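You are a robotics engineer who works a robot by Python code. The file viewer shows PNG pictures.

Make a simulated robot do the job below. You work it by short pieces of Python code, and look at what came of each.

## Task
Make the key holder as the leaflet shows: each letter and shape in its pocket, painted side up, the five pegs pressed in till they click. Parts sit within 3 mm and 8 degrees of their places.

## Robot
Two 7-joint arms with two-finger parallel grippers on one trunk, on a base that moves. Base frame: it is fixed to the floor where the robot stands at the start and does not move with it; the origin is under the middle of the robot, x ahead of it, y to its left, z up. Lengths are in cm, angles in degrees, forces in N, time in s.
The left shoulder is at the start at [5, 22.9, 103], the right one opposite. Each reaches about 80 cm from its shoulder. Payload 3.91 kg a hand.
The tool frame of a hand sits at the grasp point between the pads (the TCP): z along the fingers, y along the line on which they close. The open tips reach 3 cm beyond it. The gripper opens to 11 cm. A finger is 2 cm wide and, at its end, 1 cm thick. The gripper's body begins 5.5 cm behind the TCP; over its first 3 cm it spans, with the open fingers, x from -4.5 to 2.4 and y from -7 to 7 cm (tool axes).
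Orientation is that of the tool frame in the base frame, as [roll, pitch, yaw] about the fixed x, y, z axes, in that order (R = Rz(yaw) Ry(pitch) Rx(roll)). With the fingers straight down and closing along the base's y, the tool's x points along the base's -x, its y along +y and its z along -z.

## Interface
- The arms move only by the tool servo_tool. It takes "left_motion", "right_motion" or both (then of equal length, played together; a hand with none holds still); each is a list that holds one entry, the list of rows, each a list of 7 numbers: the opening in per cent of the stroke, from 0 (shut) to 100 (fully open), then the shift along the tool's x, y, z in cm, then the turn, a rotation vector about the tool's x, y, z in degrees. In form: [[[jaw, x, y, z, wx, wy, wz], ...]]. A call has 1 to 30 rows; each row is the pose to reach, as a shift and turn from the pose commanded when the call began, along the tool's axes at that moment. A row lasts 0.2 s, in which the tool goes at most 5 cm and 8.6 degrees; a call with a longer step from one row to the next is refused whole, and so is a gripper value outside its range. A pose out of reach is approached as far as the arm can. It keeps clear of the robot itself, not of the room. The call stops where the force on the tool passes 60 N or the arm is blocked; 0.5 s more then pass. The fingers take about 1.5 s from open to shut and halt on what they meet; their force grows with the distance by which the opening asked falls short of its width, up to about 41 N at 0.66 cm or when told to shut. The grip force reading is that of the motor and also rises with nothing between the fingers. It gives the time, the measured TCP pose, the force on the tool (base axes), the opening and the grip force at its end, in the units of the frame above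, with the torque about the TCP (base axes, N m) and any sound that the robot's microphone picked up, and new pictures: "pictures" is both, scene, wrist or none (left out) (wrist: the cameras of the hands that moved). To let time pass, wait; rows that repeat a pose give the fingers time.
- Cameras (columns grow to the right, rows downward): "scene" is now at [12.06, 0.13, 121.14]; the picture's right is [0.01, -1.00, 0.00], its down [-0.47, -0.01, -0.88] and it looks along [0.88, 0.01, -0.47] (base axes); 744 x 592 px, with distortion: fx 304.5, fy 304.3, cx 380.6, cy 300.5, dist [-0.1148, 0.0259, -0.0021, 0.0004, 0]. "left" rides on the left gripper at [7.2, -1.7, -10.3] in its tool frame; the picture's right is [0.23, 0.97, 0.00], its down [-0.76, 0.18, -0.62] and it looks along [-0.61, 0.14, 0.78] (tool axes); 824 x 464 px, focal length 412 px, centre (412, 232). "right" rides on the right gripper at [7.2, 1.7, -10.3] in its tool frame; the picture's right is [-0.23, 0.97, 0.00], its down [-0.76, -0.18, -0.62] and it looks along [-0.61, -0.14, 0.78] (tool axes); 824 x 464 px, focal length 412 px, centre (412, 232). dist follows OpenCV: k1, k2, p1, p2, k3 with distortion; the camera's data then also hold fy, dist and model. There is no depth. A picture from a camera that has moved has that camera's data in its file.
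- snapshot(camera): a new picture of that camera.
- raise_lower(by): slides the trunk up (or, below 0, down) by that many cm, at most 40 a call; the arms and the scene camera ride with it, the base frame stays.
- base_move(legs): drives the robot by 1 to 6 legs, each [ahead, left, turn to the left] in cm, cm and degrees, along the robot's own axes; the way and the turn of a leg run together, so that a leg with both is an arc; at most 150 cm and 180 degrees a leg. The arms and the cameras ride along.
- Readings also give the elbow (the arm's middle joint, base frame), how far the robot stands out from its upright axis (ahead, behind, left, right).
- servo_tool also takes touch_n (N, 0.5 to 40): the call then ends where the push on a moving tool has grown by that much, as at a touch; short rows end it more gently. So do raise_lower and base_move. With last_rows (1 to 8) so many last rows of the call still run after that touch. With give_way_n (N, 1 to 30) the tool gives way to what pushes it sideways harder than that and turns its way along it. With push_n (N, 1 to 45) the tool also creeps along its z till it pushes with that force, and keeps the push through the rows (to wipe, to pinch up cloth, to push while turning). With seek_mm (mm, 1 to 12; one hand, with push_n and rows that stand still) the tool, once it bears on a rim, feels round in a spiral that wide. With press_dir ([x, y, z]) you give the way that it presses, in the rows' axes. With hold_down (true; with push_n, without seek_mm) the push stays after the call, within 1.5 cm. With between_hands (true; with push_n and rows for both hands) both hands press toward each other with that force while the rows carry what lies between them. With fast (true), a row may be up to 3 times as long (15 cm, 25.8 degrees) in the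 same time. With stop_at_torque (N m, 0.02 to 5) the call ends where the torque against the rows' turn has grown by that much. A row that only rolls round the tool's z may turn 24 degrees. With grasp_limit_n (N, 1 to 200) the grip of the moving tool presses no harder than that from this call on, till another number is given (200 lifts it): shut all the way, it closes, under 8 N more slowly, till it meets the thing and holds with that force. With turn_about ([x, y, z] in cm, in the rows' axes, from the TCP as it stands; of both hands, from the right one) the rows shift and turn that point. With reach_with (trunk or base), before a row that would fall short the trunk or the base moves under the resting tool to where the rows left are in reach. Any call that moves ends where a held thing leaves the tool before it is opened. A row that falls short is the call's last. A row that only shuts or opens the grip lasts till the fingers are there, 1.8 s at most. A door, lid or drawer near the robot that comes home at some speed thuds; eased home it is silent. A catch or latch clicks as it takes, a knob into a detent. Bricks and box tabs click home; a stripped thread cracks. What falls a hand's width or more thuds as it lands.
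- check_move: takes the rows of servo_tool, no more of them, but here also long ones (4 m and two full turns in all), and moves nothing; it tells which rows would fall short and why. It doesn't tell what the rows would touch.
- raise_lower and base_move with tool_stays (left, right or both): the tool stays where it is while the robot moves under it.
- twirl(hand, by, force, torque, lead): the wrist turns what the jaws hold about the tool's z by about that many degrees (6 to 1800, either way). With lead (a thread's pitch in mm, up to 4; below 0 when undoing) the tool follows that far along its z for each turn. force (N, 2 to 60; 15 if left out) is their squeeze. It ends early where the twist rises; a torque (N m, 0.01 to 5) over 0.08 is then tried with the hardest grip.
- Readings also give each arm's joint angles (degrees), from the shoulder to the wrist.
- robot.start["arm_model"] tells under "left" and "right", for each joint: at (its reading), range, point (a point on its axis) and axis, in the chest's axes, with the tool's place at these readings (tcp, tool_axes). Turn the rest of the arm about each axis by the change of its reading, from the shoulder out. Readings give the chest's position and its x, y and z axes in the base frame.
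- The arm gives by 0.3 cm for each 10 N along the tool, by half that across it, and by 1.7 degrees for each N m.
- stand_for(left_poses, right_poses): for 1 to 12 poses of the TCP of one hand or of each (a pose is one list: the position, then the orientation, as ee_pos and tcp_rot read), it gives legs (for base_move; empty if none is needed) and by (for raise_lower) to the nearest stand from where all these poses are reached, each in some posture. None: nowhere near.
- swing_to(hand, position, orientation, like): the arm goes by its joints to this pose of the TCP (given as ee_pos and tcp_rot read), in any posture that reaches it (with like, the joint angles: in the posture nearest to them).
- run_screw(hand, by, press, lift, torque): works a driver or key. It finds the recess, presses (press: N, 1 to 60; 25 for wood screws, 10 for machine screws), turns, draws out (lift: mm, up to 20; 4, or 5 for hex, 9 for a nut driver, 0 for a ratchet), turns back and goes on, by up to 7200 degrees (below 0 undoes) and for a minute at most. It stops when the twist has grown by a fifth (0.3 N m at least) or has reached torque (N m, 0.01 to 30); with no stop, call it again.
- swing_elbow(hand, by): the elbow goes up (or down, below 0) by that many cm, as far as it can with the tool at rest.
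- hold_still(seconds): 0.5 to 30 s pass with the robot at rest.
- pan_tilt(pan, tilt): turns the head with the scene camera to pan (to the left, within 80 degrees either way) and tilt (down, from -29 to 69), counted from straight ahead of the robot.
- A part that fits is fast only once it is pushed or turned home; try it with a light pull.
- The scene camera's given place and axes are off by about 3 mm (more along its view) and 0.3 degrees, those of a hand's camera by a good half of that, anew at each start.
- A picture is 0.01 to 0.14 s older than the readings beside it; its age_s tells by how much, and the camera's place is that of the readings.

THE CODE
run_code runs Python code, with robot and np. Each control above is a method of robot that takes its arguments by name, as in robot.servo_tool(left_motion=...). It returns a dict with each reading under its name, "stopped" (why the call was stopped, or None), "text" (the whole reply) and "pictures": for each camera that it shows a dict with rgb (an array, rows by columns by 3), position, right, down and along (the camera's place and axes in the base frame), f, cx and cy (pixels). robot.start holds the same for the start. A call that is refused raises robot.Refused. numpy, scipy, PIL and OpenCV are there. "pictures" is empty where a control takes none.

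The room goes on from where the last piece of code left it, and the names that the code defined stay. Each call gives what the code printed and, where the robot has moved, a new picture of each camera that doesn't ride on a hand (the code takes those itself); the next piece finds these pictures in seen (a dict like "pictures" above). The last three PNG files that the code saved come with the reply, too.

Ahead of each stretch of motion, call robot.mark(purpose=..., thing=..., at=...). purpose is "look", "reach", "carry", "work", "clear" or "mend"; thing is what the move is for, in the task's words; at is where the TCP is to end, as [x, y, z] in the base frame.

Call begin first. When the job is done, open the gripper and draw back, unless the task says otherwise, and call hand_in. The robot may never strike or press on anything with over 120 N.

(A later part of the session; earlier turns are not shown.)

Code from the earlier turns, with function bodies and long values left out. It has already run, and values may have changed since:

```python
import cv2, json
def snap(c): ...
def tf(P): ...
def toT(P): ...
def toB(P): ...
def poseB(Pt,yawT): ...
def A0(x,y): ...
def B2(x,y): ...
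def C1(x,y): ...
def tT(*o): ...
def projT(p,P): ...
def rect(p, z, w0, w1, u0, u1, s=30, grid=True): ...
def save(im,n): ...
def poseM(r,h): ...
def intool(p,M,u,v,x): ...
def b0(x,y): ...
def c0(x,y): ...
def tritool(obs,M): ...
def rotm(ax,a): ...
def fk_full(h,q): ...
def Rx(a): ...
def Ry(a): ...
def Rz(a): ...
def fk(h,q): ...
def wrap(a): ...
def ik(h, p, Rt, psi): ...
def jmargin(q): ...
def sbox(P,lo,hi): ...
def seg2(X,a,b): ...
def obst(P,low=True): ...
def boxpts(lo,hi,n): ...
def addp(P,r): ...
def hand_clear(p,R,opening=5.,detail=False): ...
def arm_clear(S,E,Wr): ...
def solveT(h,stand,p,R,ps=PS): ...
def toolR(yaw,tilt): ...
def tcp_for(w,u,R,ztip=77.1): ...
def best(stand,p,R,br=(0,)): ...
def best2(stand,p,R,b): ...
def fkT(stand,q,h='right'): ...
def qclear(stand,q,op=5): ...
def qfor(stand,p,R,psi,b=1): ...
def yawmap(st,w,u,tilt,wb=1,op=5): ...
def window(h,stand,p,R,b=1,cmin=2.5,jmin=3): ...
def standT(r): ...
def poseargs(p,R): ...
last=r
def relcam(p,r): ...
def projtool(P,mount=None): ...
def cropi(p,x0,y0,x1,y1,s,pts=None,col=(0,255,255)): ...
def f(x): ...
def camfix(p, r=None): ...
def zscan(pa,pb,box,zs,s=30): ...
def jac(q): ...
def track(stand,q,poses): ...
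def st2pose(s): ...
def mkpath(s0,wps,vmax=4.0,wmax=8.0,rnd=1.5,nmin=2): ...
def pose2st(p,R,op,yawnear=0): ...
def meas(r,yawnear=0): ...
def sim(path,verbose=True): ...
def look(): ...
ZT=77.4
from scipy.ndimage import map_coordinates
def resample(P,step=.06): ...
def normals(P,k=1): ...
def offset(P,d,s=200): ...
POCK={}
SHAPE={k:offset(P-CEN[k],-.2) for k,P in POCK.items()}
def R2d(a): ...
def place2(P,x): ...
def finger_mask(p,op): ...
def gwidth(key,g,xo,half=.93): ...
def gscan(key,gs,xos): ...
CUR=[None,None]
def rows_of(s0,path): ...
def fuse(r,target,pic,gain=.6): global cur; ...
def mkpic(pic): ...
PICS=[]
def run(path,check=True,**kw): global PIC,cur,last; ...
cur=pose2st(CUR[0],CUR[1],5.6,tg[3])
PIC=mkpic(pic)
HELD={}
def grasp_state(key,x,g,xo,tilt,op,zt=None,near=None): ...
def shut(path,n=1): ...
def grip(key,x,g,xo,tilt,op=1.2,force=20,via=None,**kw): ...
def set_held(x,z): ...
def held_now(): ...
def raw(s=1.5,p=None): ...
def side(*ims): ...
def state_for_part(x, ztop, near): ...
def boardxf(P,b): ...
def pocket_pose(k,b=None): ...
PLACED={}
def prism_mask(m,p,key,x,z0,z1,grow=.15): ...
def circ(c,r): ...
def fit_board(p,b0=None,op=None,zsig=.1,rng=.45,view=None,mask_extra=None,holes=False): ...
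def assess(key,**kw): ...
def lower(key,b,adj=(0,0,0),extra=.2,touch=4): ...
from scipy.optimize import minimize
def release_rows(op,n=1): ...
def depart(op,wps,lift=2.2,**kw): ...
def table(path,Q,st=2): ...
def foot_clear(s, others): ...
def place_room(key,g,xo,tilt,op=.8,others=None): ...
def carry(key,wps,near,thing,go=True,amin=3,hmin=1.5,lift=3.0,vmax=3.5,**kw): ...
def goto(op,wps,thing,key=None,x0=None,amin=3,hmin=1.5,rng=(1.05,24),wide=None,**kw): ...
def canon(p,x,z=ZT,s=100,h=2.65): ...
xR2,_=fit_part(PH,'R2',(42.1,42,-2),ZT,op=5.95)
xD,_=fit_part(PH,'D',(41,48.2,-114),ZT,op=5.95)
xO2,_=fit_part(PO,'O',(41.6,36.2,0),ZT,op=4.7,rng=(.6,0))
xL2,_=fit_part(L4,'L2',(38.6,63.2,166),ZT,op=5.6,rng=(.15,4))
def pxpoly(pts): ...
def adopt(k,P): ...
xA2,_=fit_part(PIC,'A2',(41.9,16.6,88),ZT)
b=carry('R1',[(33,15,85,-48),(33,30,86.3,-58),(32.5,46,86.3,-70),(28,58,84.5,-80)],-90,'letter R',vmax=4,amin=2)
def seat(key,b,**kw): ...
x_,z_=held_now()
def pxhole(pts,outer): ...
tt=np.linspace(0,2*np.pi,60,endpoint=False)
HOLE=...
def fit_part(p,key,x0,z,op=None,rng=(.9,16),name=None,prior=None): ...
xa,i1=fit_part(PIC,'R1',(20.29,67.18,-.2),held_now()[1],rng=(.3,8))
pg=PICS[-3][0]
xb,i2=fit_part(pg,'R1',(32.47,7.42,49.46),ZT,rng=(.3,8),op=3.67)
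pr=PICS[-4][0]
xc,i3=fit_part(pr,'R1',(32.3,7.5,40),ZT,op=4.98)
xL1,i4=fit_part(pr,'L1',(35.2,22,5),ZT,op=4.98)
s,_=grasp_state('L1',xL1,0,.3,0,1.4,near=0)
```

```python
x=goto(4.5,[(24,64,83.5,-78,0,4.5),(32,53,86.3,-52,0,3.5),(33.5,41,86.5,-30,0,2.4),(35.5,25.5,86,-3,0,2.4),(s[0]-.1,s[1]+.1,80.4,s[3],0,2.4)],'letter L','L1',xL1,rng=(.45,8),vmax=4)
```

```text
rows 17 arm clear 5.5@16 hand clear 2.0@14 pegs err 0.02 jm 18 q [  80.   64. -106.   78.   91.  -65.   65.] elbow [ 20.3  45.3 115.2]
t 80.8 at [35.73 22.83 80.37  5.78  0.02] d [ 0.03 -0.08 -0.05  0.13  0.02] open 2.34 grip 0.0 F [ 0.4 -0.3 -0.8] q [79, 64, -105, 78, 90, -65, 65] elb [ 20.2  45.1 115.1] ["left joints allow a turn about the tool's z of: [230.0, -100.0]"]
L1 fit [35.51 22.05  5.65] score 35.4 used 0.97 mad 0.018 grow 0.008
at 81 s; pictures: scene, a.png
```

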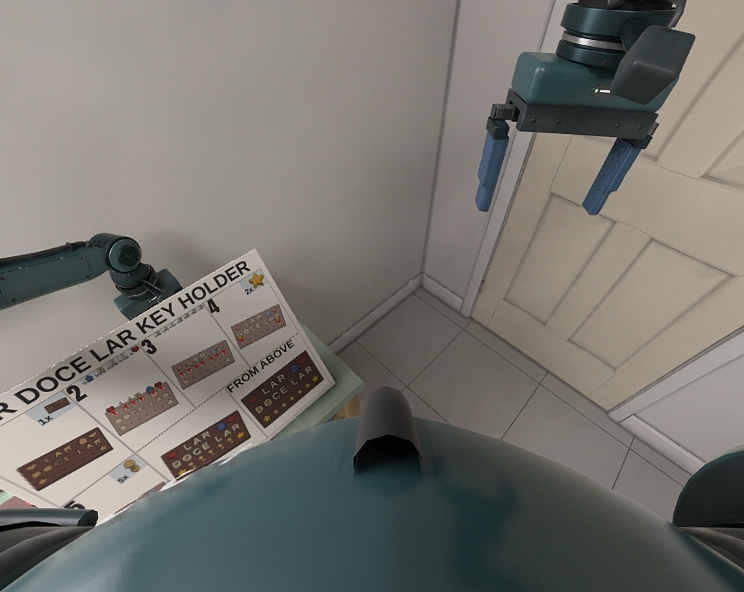

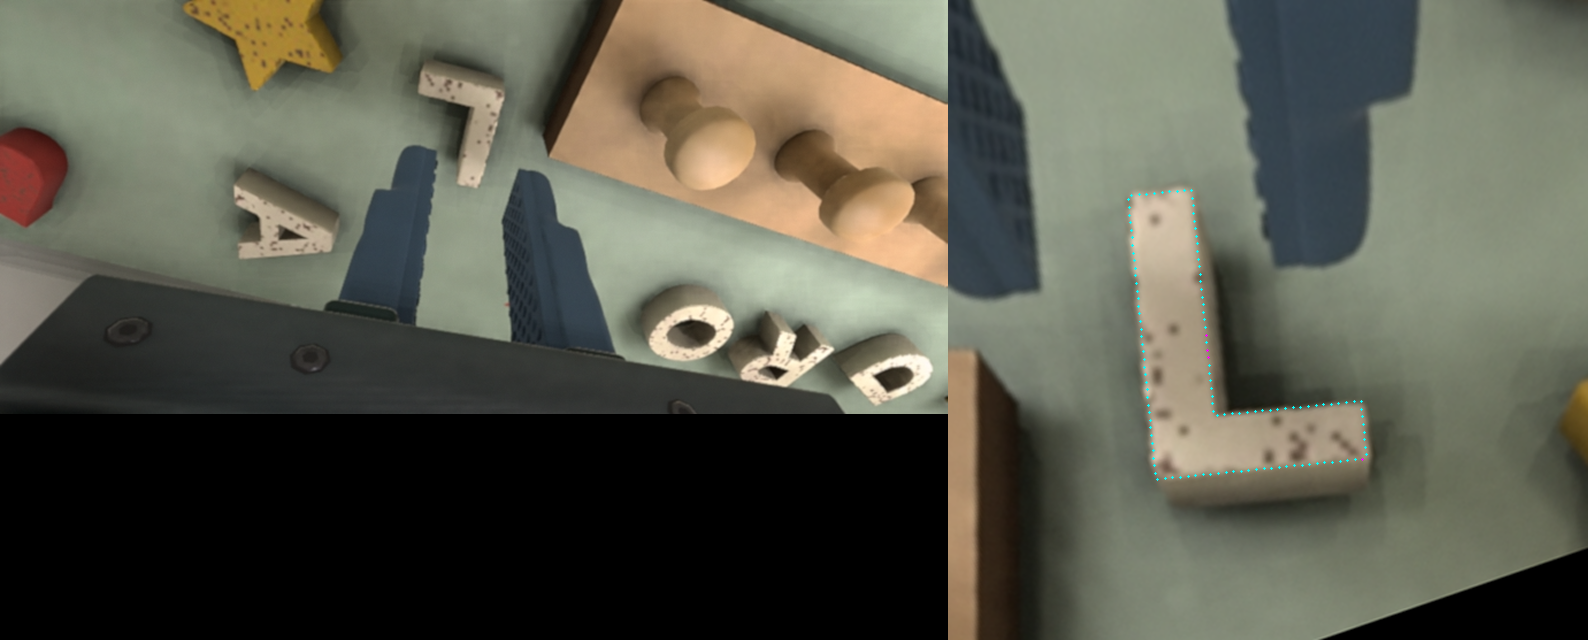

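```python
PL1=PIC
place_room('L1',0,.3,0)
im=grip('L1',x,0,.35,0,op=1.1);save(im,'b.png')
assert abs(last['left_grip_width']-HELD['width'])<.3
b=carry('L1',[(35.5,25,86,3),(34,41,86.5,-5),(33.5,54,86.3,-5),(27,68,83.5,0)],0,'letter L',vmax=4,lift=5)
```

```text
at pocket L1 [20.6 77.2 77.8 -0.   0.   1.6] fingers {} hand 17.3 sill
target [35.76 23.05 76.55  5.65  0.    1.94] width 0.84
rows 4 arm clear 3.7@3 hand clear 2.3@3 pegs err 0.02 jm 41 q [  75.   61. -106.   74.   91.  -60.   64.] elbow [ 20.3  44.1 113.5]
t 82.7 at [35.8  23.03 76.52  5.49  0.01] d [ 0.07 -0.02 -0.05 -0.16  0.01] open 0.8 grip 25.1 F [0.2 0.6 0.2] q [74, 61, -105, 74, 91, -60, 64] elb [ 20.2  44.2 113.4] ["left joints allow a turn about the tool's z of: [230.0, -110.0]"]
L1 fit [35.56 22.07  5.27] score 18.2 used 0.61 mad 0.028 grow 0.009
rows 19 arm clear 4.3@0 hand clear 2.6@1 pegs err 0.01 jm 20 q [  92.  127. -124.   67.  102.  -60.  -18.] elbow [ -3.6  67.2 116.6]
t 86.9 at [20.6  77.14 79.81 -0.13 -0.17] d [-0.12 -0.03 -0.04 -0.32 -0.17] open 0.79 grip 25.3 F [0.3 0.  0.4] q [94, 128, -124, 67, 101, -61, -18] elb [ -3.6  67.2 115.9] ["left joints allow a turn about the tool's z of: [150.0, -210.0]"]
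L1 fit [20.28 76.2  -0.35] score 19.0 used 0.51 mad 0.022 grow 0.004
moved in hand [ 0.01 -0.01  0.  ]
board [ 0.032  0.118 -0.064 77.6  ] grow -0.015 n 222 of 227 mad 0.019
to go [0.11 0.12 0.28] bottom above board 1.60
at 87 s; pictures: scene, b.png, a.png
```

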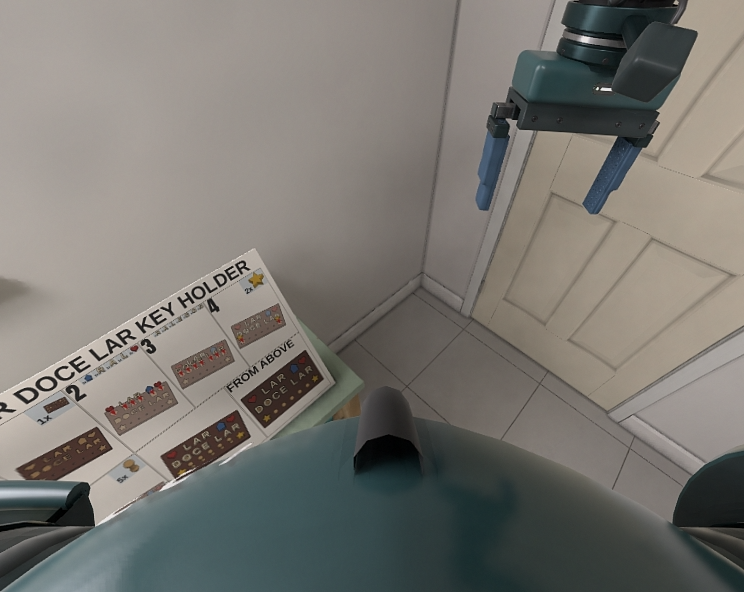

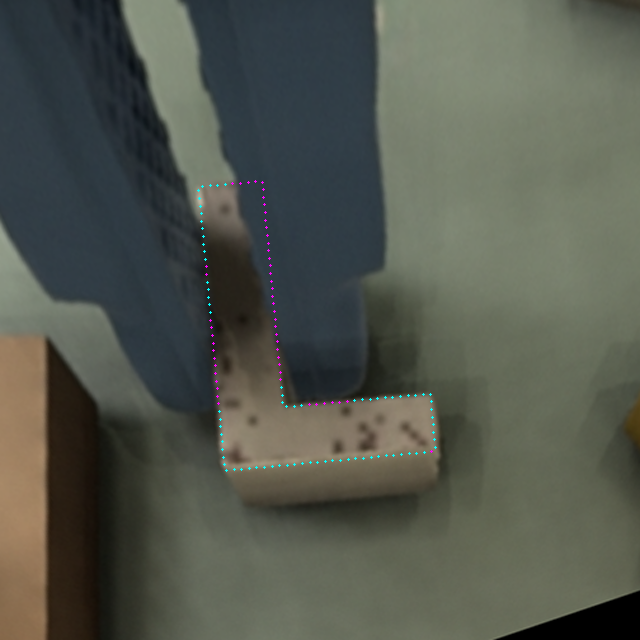

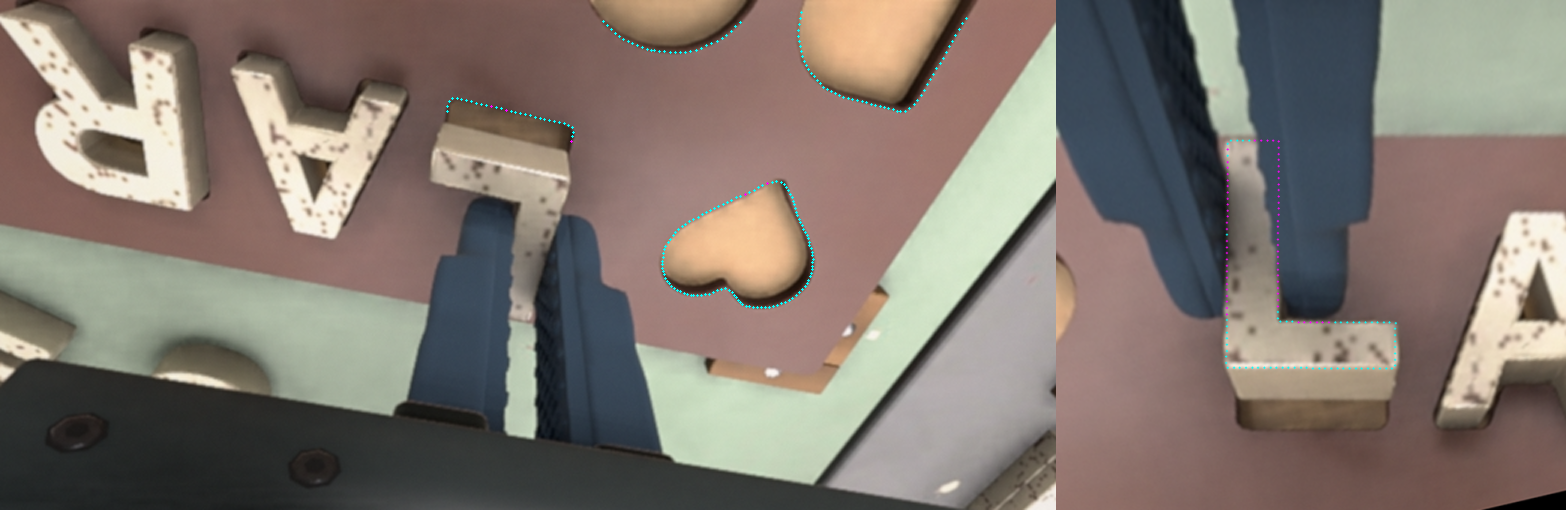

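```python
seat('L1',b)
SHAPE['HL']=SHAPE['HR'].copy()
xH1,im=fit_part(PL1,'HL',(42.5,6.2,-150),ZT,op=2.34);save(im,'b.png')
gscan('HL',range(123,141,2),[-.3,0,.3])
```

```text
STOPPED: stopped in row 8 (left hand): the force on the tool changed by as much as was asked; the commanded pose now lies on the row's line, as far along as the tool got
t 89.2 at [20.58 77.28 77.83  0.45 -0.26] d [-0.13  0.02  0.29  0.29 -0.1 ] open 0.79 grip 24.9 F [1.2 0.4 0.9] q [98, 126, -128, 64, 101, -59, -19] elb [ -3.1  67.  114.7] ["left joints allow a turn about the tool's z of: [150.0, -210.0]", "stopped in row 8 (left hand): the force on the tool changed by as much as was asked; the commanded pose now lies on the row's line, as far along as the tool got"]
bottom below the board top: 0.39 xy off [-0.13  0.01  0.29]
L1 fit [20.26 76.33  0.02] score 19.3 used 0.61 mad 0.010 grow 0.009
moved in hand [ 0.   -0.01 -0.21]
board [-0.089  0.11   0.018 77.6  ] grow -0.025 n 208 of 212 mad 0.019
to go [-0.01 -0.   -0.01] bottom above board -0.39
HL fit [  43.16    6.15 -160.33] score 12.7 used 0.39 mad 0.016 grow -0.016
xo -0.3 123:3.62 125:3.60 127:3.59 129:3.57 131:3.55 133:3.54 135:3.56 137:3.59 139:3.61
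xo 0 123:3.67 125:3.66 127:3.64 129:3.61 131:3.58 133:3.55 135:3.56 137:3.59 139:3.61
xo 0.3 123:3.67 125:3.66 127:3.64 129:3.61 131:3.59 133:3.56 135:3.56 137:3.59 139:3.60
at 89 s; pictures: scene, a.png, b.png
```

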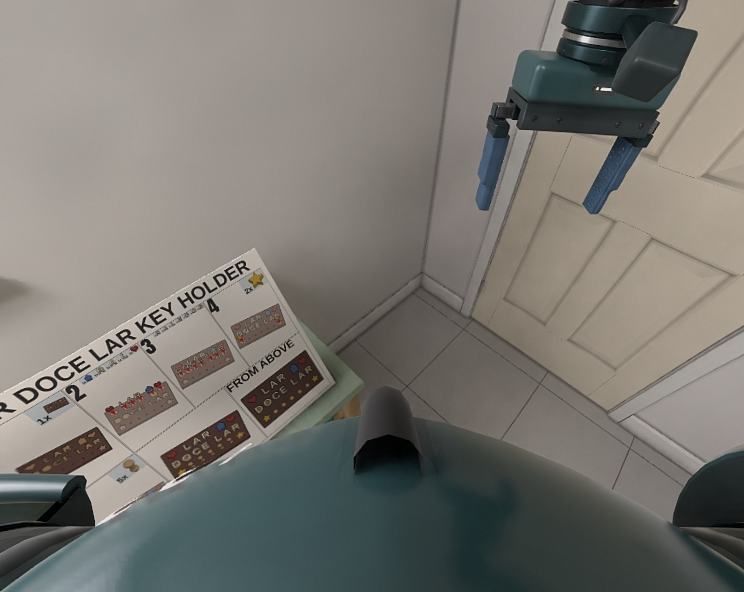

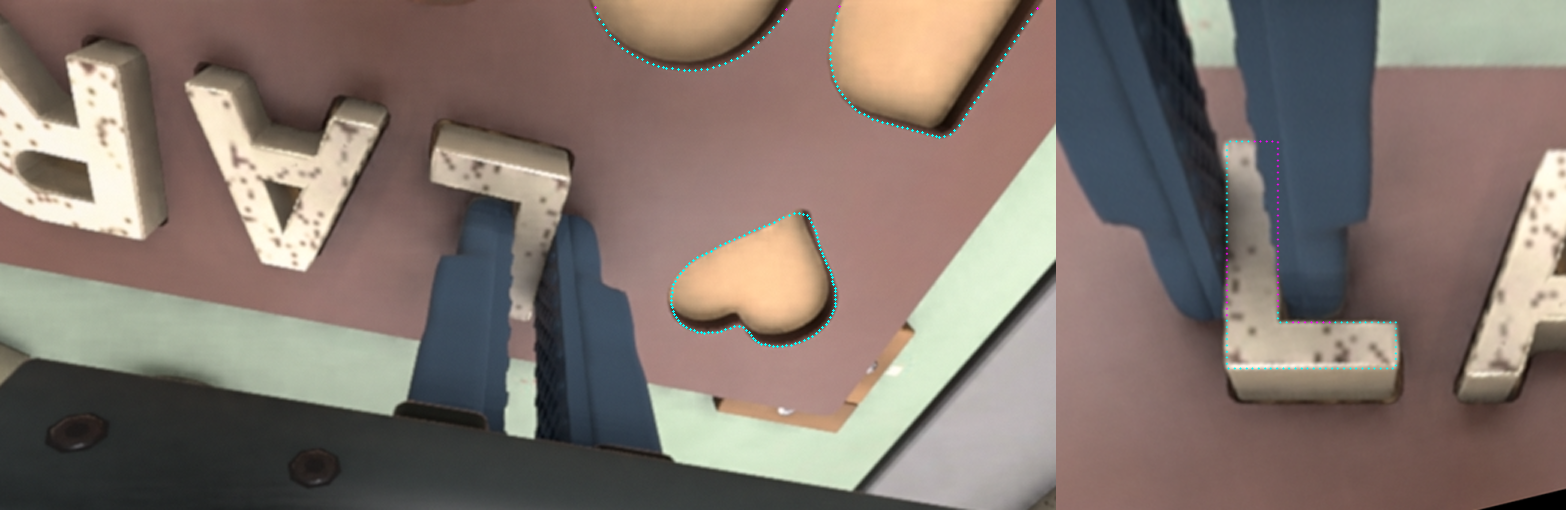

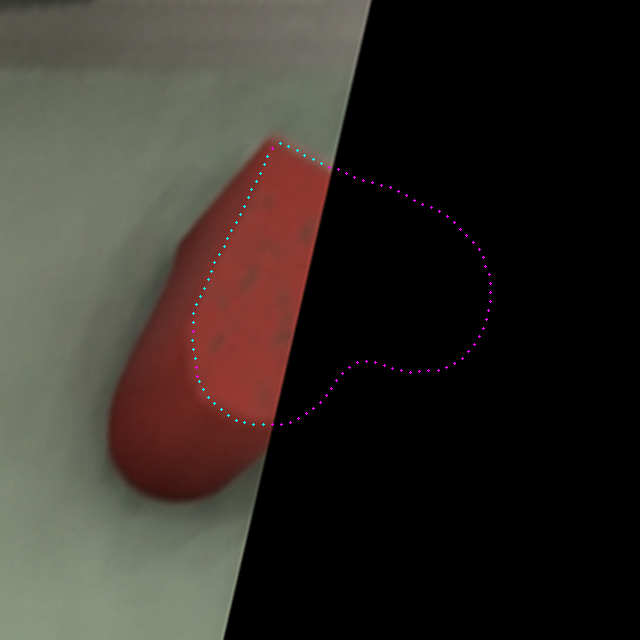

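```python
s,_=grasp_state('HL',xH1,132.5,-.15,17,1.4,near=0);print(s)
hv=s.copy();hv[2]=80.6;hv[:2]-=R2d(s[3])@[1.0,0]
wps=[(24,71,83.5,-3,2,2.5),(33,56,86.3,-15,4,4),(34.5,41,86.5,-22,6,5),(38,22,86,-26,12,5),(41,10,83.5,-28,17,5),hv]
path=np.vstack([depart(1.7,wps,vmax=4),mkpath(hv,[s],vmax=1.6)]);ac,hc,e,Q=sim(path);table(path,Q)
place_room('HL',132.5,-.15,17,others=list(PLACED)+['L1'])
```

```text
[ 42.816   5.828  76.842 -27.828  17.      4.943]
rows 27 arm clear 1.5@26 hand clear 2.1@26 wall err 0.01 jm 19 q [  73.   35. -101.   46.   84.  -51.   33.] elbow [ 20.1  30.3 110.2]
0 [20.6 77.3 77.8  0.4 -0.3  1.7] [  97.  127. -128.   64.  101.  -59.  -19.] elb [ -3.  67. 115.] arm 18.9 hand 17.2 sill
2 [22.1 74.5 81.6 -1.1  0.7  2.1] [  90.  128. -119.   74.  100.  -61.  -13.] elb [ -4.  67. 118.] arm 21.2 hand 16.1 sill
4 [25.7 68.2 84.  -5.3  2.4  2.8] [  85.  125. -113.   84.   96.  -62.   -4.] elb [ -2.  67. 119.] arm 17.4 hand 13.3 sill
6 [ 29.6  61.6  85.2 -10.5   3.2   3.4] [  84.  119. -109.   88.   94.  -63.    2.] elb [  1.  66. 119.] arm 13.2 hand 7.5 pegs
8 [ 33.   54.8  86.3 -15.5   4.2   4.1] [  85.  111. -106.   90.   92.  -65.    7.] elb [  5.  64. 119.] arm 10.2 hand 3.6 pegs
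10 [ 33.9  47.2  86.4 -19.1   5.2   4.6] [  85.  105. -104.   96.   88.  -65.   17.] elb [  8.  63. 118.] arm 7.2 hand 3.7 pegs
12 [ 34.8  39.5  86.5 -22.3   6.5   5. ] [  85.   96. -104.   98.   85.  -65.   25.] elb [ 11.  60. 118.] arm 6.1 hand 3.5 sill
14 [ 36.2  31.9  86.3 -23.9   8.9   5. ] [  85.   86. -104.   96.   82.  -64.   34.] elb [ 15.  56. 118.] arm 6.4 hand 3.5 pegs
16 [ 37.6  24.3  86.1 -25.5  11.3   5. ] [  85.   75. -103.   91.   81.  -63.   39.] elb [ 19.  50. 117.] arm 7.0 hand 5.6 pegs
18 [ 39.3  16.8  84.9 -26.9  14.2   5. ] [  84.   62. -103.   82.   79.  -60.   43.] elb [ 21.  44. 116.] arm 6.9 hand 5.3 wall
20 [ 41.1   9.5  83.  -27.9  16.9   5. ] [  81.   49. -103.   68.   80.  -57.   42.] elb [ 22.  37. 114.] arm 5.8 hand 3.8 wall
22 [ 41.9   6.3  80.6 -27.8  17.    4.9] [  78.   40. -102.   57.   82.  -55.   39.] elb [ 21.  33. 113.] arm 4.1 hand 3.0 wall
24 [ 42.4   6.   78.5 -27.8  17.    4.9] [  75.   38. -101.   51.   83.  -52.   36.] elb [ 21.  31. 111.] arm 2.7 hand 2.5 wall
26 [ 42.8   5.8  76.8 -27.8  17.    4.9] [  73.   35. -101.   46.   84.  -51.   33.] elb [ 20.  30. 110.] arm 1.5 hand 2.1 wall
26 [ 42.8   5.8  76.8 -27.8  17.    4.9] [  73.   35. -101.   46.   84.  -51.   33.] elb [ 20.  30. 110.] arm 1.5 hand 2.1 wall
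at pocket HL [ 20.8  83.6  78.1 132.5  17.    4.3] fingers {} hand 12.8 sill
at 89 s; pictures: none, as the robot has not moved
```

```python
x=goto(1.7,wps,'heart','HL',xH1,rng=(.6,12),vmax=4)
```

```text
rows 23 arm clear 4.1@22 hand clear 3.0@22 wall err 0.01 jm 19 q [  78.   40. -102.   57.   82.  -55.   39.] elbow [ 21.   32.8 112.6]
t 94.5 at [ 41.97   6.32  80.53 -27.74  16.96] d [ 0.06  0.04 -0.11  0.09 -0.04] open 4.98 grip 0.1 F [ 0.4 -0.3  0.4] q [76, 40, -100, 55, 81, -55, 38] elb [ 20.6  32.6 112.4] ["left joints allow a turn about the tool's z of: [210.0, -130.0]"]
HL fit [  43.36    6.02 -160.21] score 30.0 used 0.98 mad 0.024 grow 0.003
at 95 s; pictures: scene, a.png
```

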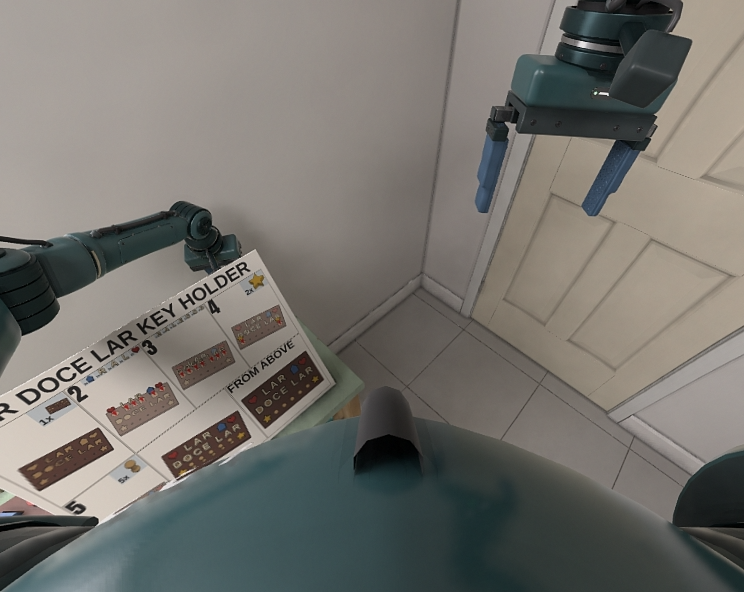

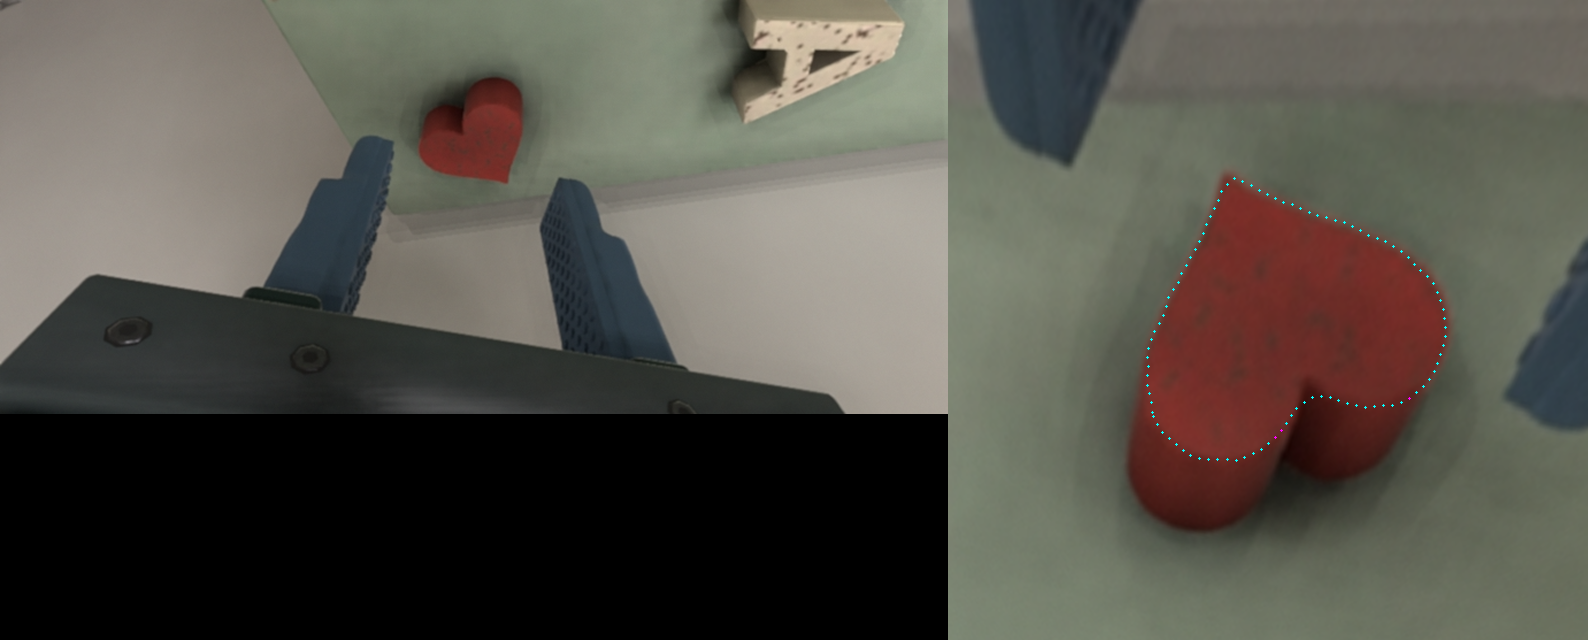

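```python
def refresh(r,gain=.5):
    global last,cur,PIC
    last=r;pic=snap('left');tg=cur.copy();fuse(r,tg,pic,gain);cur=pose2st(CUR[0],CUR[1],tg[5],tg[3]);PIC=mkpic(pic)
    print(cur.round(2),np.round(r['left_joint angles']).astype(int),toT(r['left_elbow']).round(1),r['stopped'])
refresh(robot.swing_elbow(hand='left',by=3))
x,_=fit_part(PIC,'HL',x,ZT,rng=(.45,4))
im=grip('HL',x,132.5,-.15,17,op=1.3);save(side(raw(1.35),im),'a.png')
```

```text
[ 41.98   6.32  80.51 -27.73  16.97   4.94] [  85   37 -120   55   95  -47   38] [ 20.9  31.1 115.5] None
HL fit [  43.33    6.04 -159.66] score 29.2 used 0.96 mad 0.023 grow 0.005
target [ 43.     5.71  76.84 -27.16  17.     4.84] width 3.54
rows 5 arm clear 2.9@4 hand clear 2.0@4 wall err 0.02 jm 27 q [  79.   32. -118.   43.   99.  -45.   32.] elbow [ 19.9  28.5 112.3]
t 98.1 at [ 43.09   5.69  76.8  -27.31  16.87] d [ 0.16 -0.03 -0.06 -0.15 -0.13] open 3.51 grip 16.5 F [-0.1 -0.3 -0.5] q [78, 32, -116, 41, 99, -46, 31] elb [ 19.7  28.5 111.6] ["left joints allow a turn about the tool's z of: [200.0, -140.0]"]
HL fit [  43.35    6.06 -161.63] score 18.7 used 0.79 mad 0.017 grow 0.015
at 98 s; pictures: scene, a.png
```

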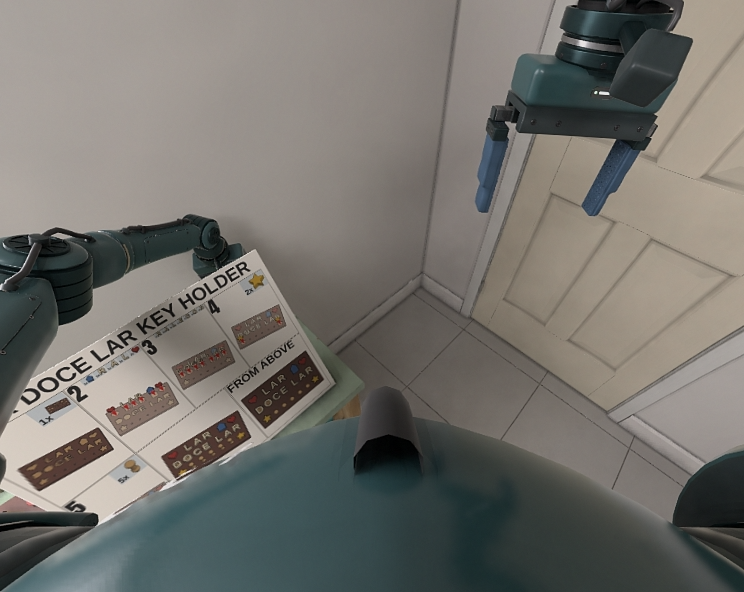

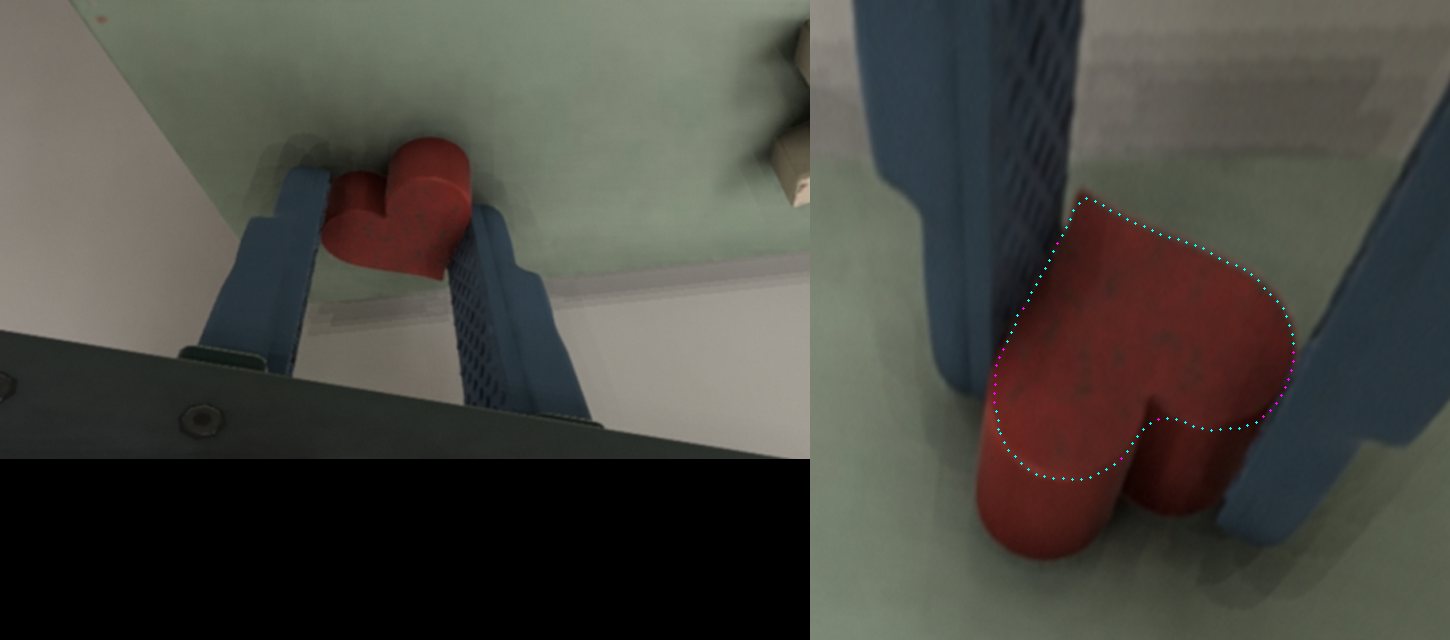

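```python
b=carry('HL',[(40,13,84.5,-15,13),(36.5,27,86.5,10,7),(34,42,86.5,42,6),(32.5,56,86.3,72,9),(26,72,83.8,108,15)],134,'heart',vmax=4.2,amin=2)
```

```text
rows 24 arm clear 4.3@0 hand clear 2.3@0 wall err 0.02 jm 19 q [ 117.  122. -126.   47.   72.  -77.  113.] elbow [  0.5  65.  110.8]
t 103.4 at [ 20.67  83.61  79.98 134.76  16.6 ] d [-0.16 -0.03 -0.24  0.48 -0.27] open 3.46 grip 17.0 F [ 0.1 -0.4 -0.7] q [113, 122, -127, 48, 76, -75, 114] elb [  0.6  65.3 111.6] ["left joints allow a turn about the tool's z of: [280.0, -60.0]"]
HL fit [20.21 83.35  1.29] score 17.0 used 0.67 mad 0.025 grow -0.003
moved in hand [-0.09  0.    0.84]
board [-0.116  0.174  0.04  77.692] grow -0.019 n 305 of 356 mad 0.020
to go [ 0.05  0.18 -1.25] bottom above board 1.38
at 103 s; pictures: scene, a.png
```

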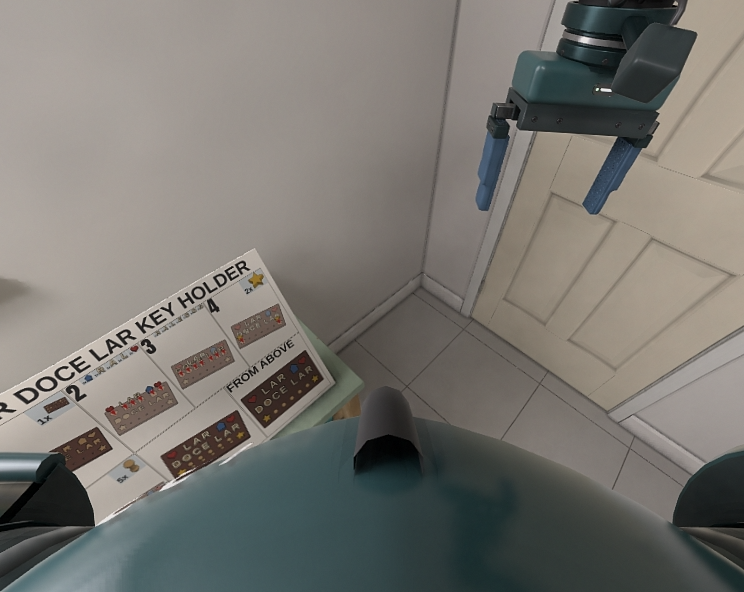

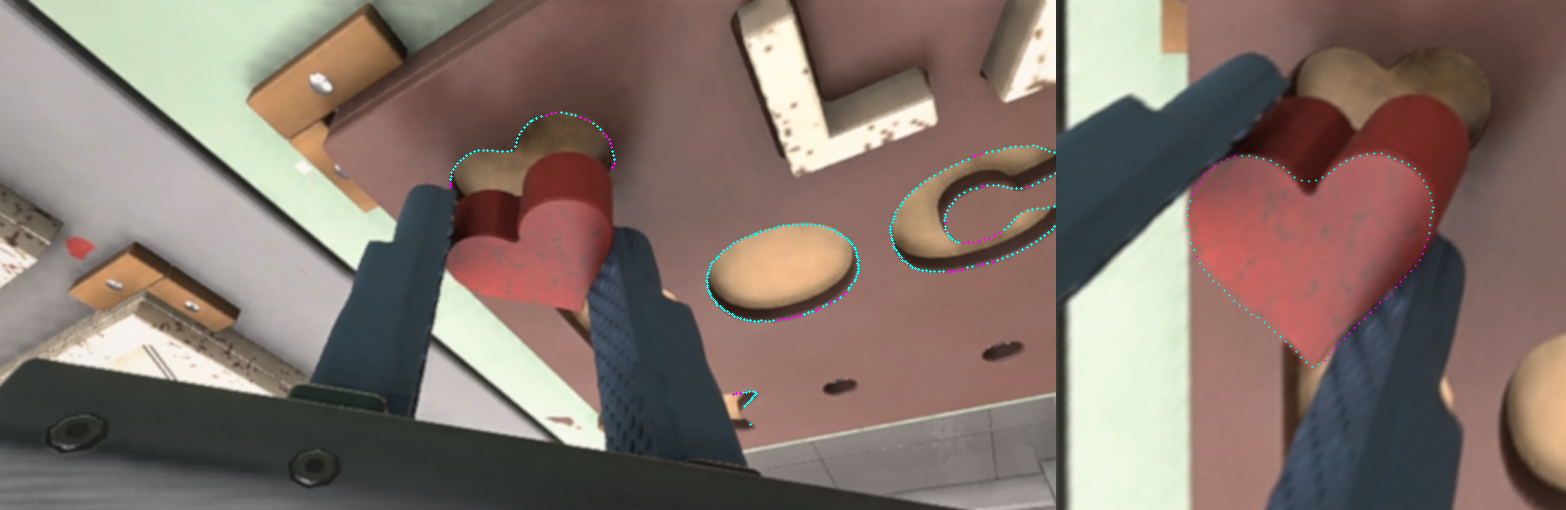

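```python
seat('HL',b)
o=list(PLACED)+['HL']
print(xA2,xR2,xD,xO2,xL2)
for g,xo,t in ((-90,.6,8),(-90,-.6,8),(-160.5,.9,8),(160.5,.9,8)): place_room('A2',g,xo,t,others=o)
place_room('R2',0,0,14,others=o);place_room('R2',-90,-1.1,0,others=o);place_room('R2',-90,-1.1,15,others=o)
gscan('R2',range(-10,11,2),[-1,-.5,0,.5,.9])
```

```text
STOPPED: stopped in row 8 (left hand): the force on the tool changed by as much as was asked; the commanded pose now lies on the row's line, as far along as the tool got
t 105.4 at [ 20.72  83.66  78.53 133.15  16.6 ] d [-0.   -0.13  0.6  -0.37 -0.  ] open 3.46 grip 16.8 F [ 1.   0.8 -0.5] q [116, 121, -130, 46, 76, -74, 112] elb [  0.9  65.2 110.7] ["left joints allow a turn about the tool's z of: [280.0, -60.0]", "stopped in row 8 (left hand): the force on the tool changed by as much as was asked; the commanded pose now lies on the row's line, as far along as the tool got"]
bottom below the board top: 0.07 xy off [-0.   -0.12 -0.37]
HL fit [20.24 83.43 -0.57] score 13.4 used 0.71 mad 0.029 grow -0.033
moved in hand [-0.02  0.02 -0.24]
board [-0.133  0.197  0.026 77.577] grow -0.017 n 254 of 301 mad 0.021
to go [0.01 0.12 0.6 ] bottom above board 0.05
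[41.809 16.606 95.478] [42.055 41.947 -3.28 ] [  40.931   48.497 -112.626] [41.653 36.109 -4.437] [ 38.601  63.199 166.002]
at pocket A2 [ 14.2  57.8  77.9 -90.    8.    4.5] fingers {'house': 0.43} hand 7.8 leaf
at pocket A2 [ 14.2  59.   77.9 -90.    8.    4.5] fingers {'house': 0.43} hand 9.0 leaf
at pocket A2 [  13.1   58.7   77.9 -160.5    8.     4.2] fingers {} hand 5.7 leaf
at pocket A2 [ 13.1  58.1  77.9 160.5   8.    4.2] fingers {} hand 5.1 leaf
at pocket R2 [14.2 53.7 78.  -0.  14.   4.1] fingers {} hand 1.1 leaf
at pocket R2 [ 14.2  54.7  77.8 -90.    0.    4.5] fingers {} hand 2.9 leaf
at pocket R2 [ 14.2  54.7  78.1 -90.   15.    4.5] fingers {} hand 5.9 leaf
xo -1 -10:3.79 -8:3.73 -6:3.67 -4:3.61 -2:3.55 0:3.48 2:3.48 4:3.45 6:3.42 8:3.39 10:3.45
xo -0.5 -10:3.80 -8:3.68 -6:3.57 -4:3.47 -2:3.37 0:3.28 2:3.32 4:3.40 6:3.48 8:3.56 10:3.65
xo 0 -10:3.54 -8:3.42 -6:3.32 -4:3.29 -2:3.29 0:3.28 2:3.34 4:3.40 6:3.45 8:3.52 10:3.59
xo 0.5 -10:3.43 -8:3.39 -6:3.36 -4:3.33 -2:3.30 0:3.28 2:3.32 4:3.36 6:3.40 8:3.45 10:3.50
xo 0.9 -10:3.45 -8:3.42 -6:3.39 -4:3.35 -2:3.32 0:3.28 2:3.31 4:3.33 6:3.36 8:3.39 10:3.43
at 105 s; pictures: scene, a.png
```

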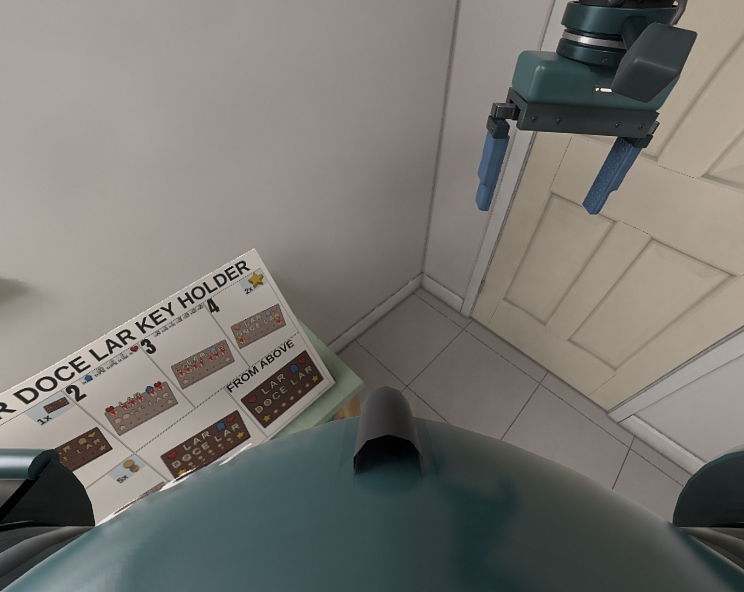

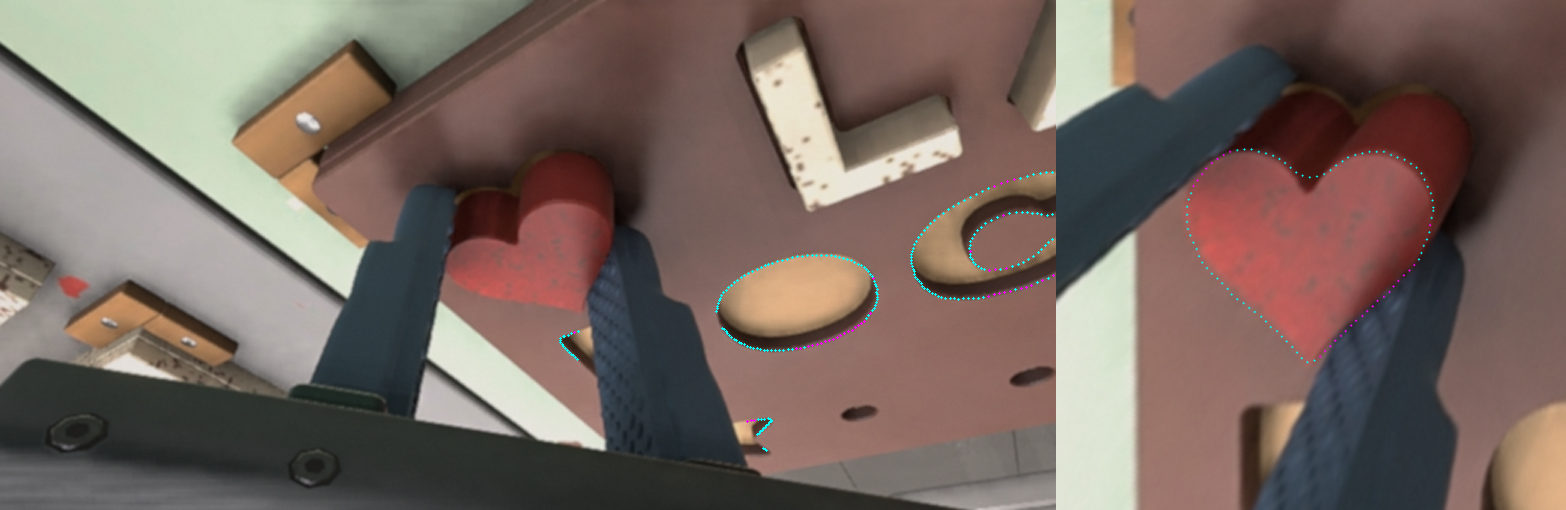

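```python
bb,_=fit_board(PIC,b0=b,zsig=.15);x_,z_=held_now()
t=pocket_pose('HL',bb);s=130;box=(t[0]-3.5,t[0]+3,t[1]-3.3,t[1]+3.3)
im=rect(PIC,bb[3],*box,s,False);im=np.clip(im.astype(float)*1.5,0,255).astype(np.uint8)
def draw(im,P,box,s,col,st=2):
    for X in P[::st]: cv2.circle(im,(int(round((box[3]-X[1])*s-.5)),int(round((box[1]-X[0])*s-.5))),1,col,-1)
im2=im.copy();draw(im2,boardxf(POCK['HL'],bb),box,s,(0,255,255),1);draw(im2,place2(SHAPE['HL'],x_),box,s,(255,255,0),1)
save(np.hstack([im,im2])[:,100:1650],'a.png');print(t,x_,z_-1.5-bb[3],toT(PIC['position']))
```

```text
board [-0.133  0.197  0.026 77.577] grow -0.017 n 254 of 301 mad 0.021
[20.248 83.55   0.026] [20.239 83.426 -0.574] 0.0475876592284834 [29.064 77.085 89.017]
at 105 s; pictures: a.png
```

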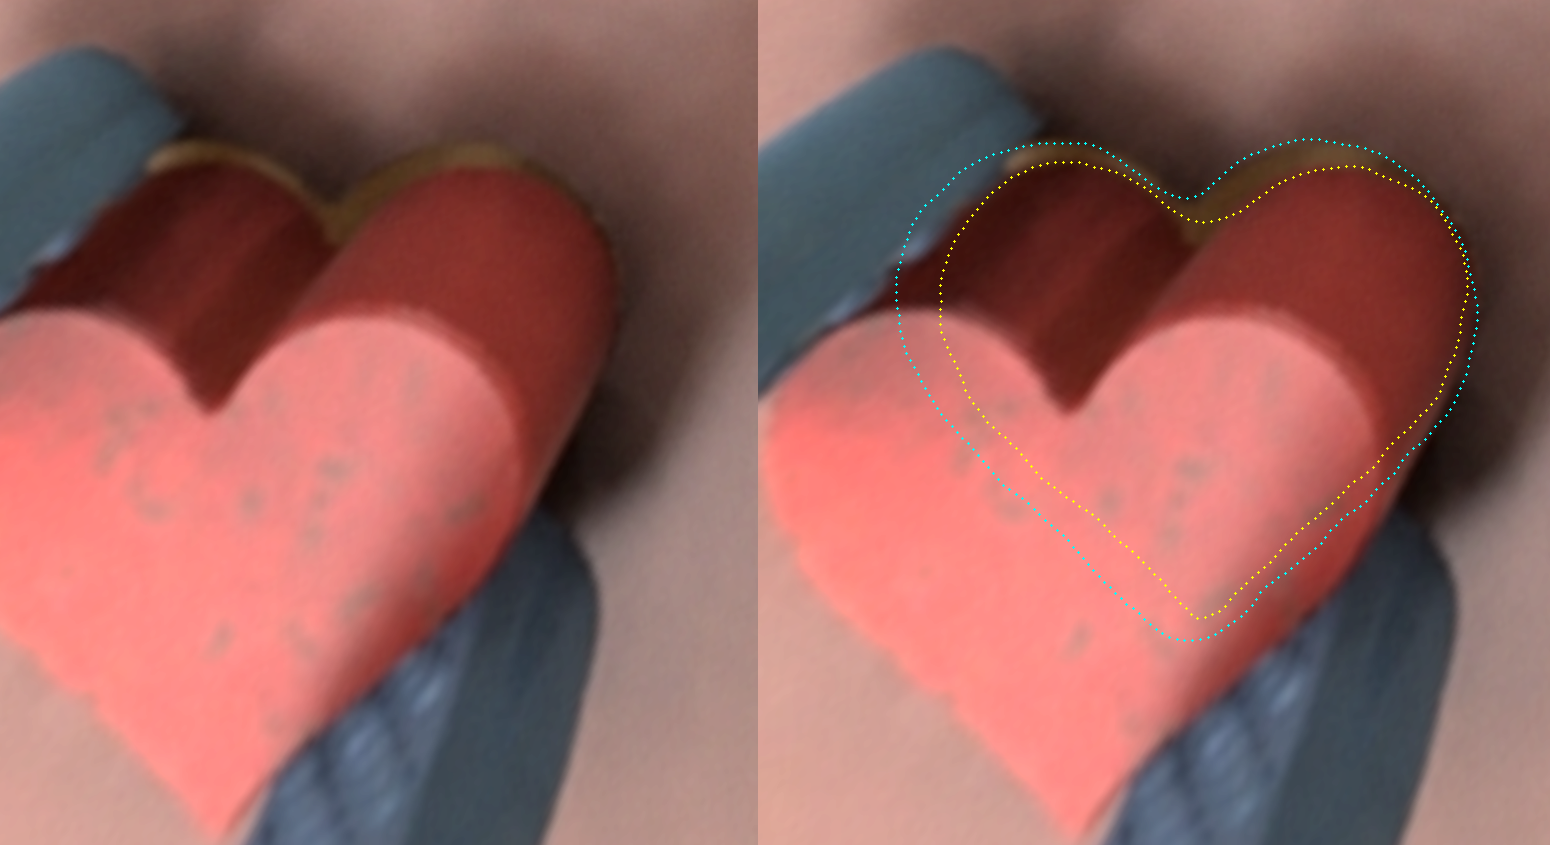

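```python
def nudge(key,b,d,dyaw=0,lift=.15,depth=.72):
    x_,z_=held_now();t=x_+[d[0],d[1],dyaw];a=state_for_part(t,z_+lift,cur[3]);e=state_for_part(t,b[3]+1.5-depth,cur[3]);cur[5]=0
    a0=(np.array(cur)+a)/2;a0[2]=a[2];n=int(np.ceil((a[2]-e[2])/.25))
    path=np.vstack([a0,a]+[a+(e-a)*(i+1)/n for i in range(n)])
    r=run(path,touch_n=4);x,z=held_now();print('bottom below the board top: %.2f'%(b[3]-(z-1.5)))
    assess(key,b0=b,zsig=.15)
    if not r['stopped']: CUR[0]=CUR[0]-[0,0,min(.25,.1+.03*max(0,r['left_ft_force'][2]))]
robot.mark(purpose='mend',thing='heart',at=[float(x) for x in toB(CUR[0]+[0,.16,-.5])])
nudge('HL',bb,(.03,.16),.4)
```

```text
STOPPED: stopped in row 5 (left hand): the force on the tool changed by as much as was asked; the commanded pose now lies on the row's line, as far along as the tool got
t 106.8 at [ 20.7   83.92  78.46 133.59  16.59] d [-0.06  0.1   0.7   0.04 -0.01] open 3.46 grip 16.5 F [0.5 0.4 0.9] q [117, 121, -131, 44, 76, -74, 112] elb [  1.3  64.9 110.6] ["left joints allow a turn about the tool's z of: [280.0, -60.0]", "stopped in row 5 (left hand): the force on the tool changed by as much as was asked; the commanded pose now lies on the row's line, as far along as the tool got"]
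bottom below the board top: 0.02
HL fit [20.22 83.7  -0.01] score 13.8 used 0.68 mad 0.023 grow -0.038
moved in hand [0.01 0.01 0.12]
board [-0.221  0.212  0.042 77.54 ] grow -0.018 n 266 of 309 mad 0.020
to go [-0.07 -0.13  0.05] bottom above board 0.02
at 107 s; pictures: scene, a.png
```

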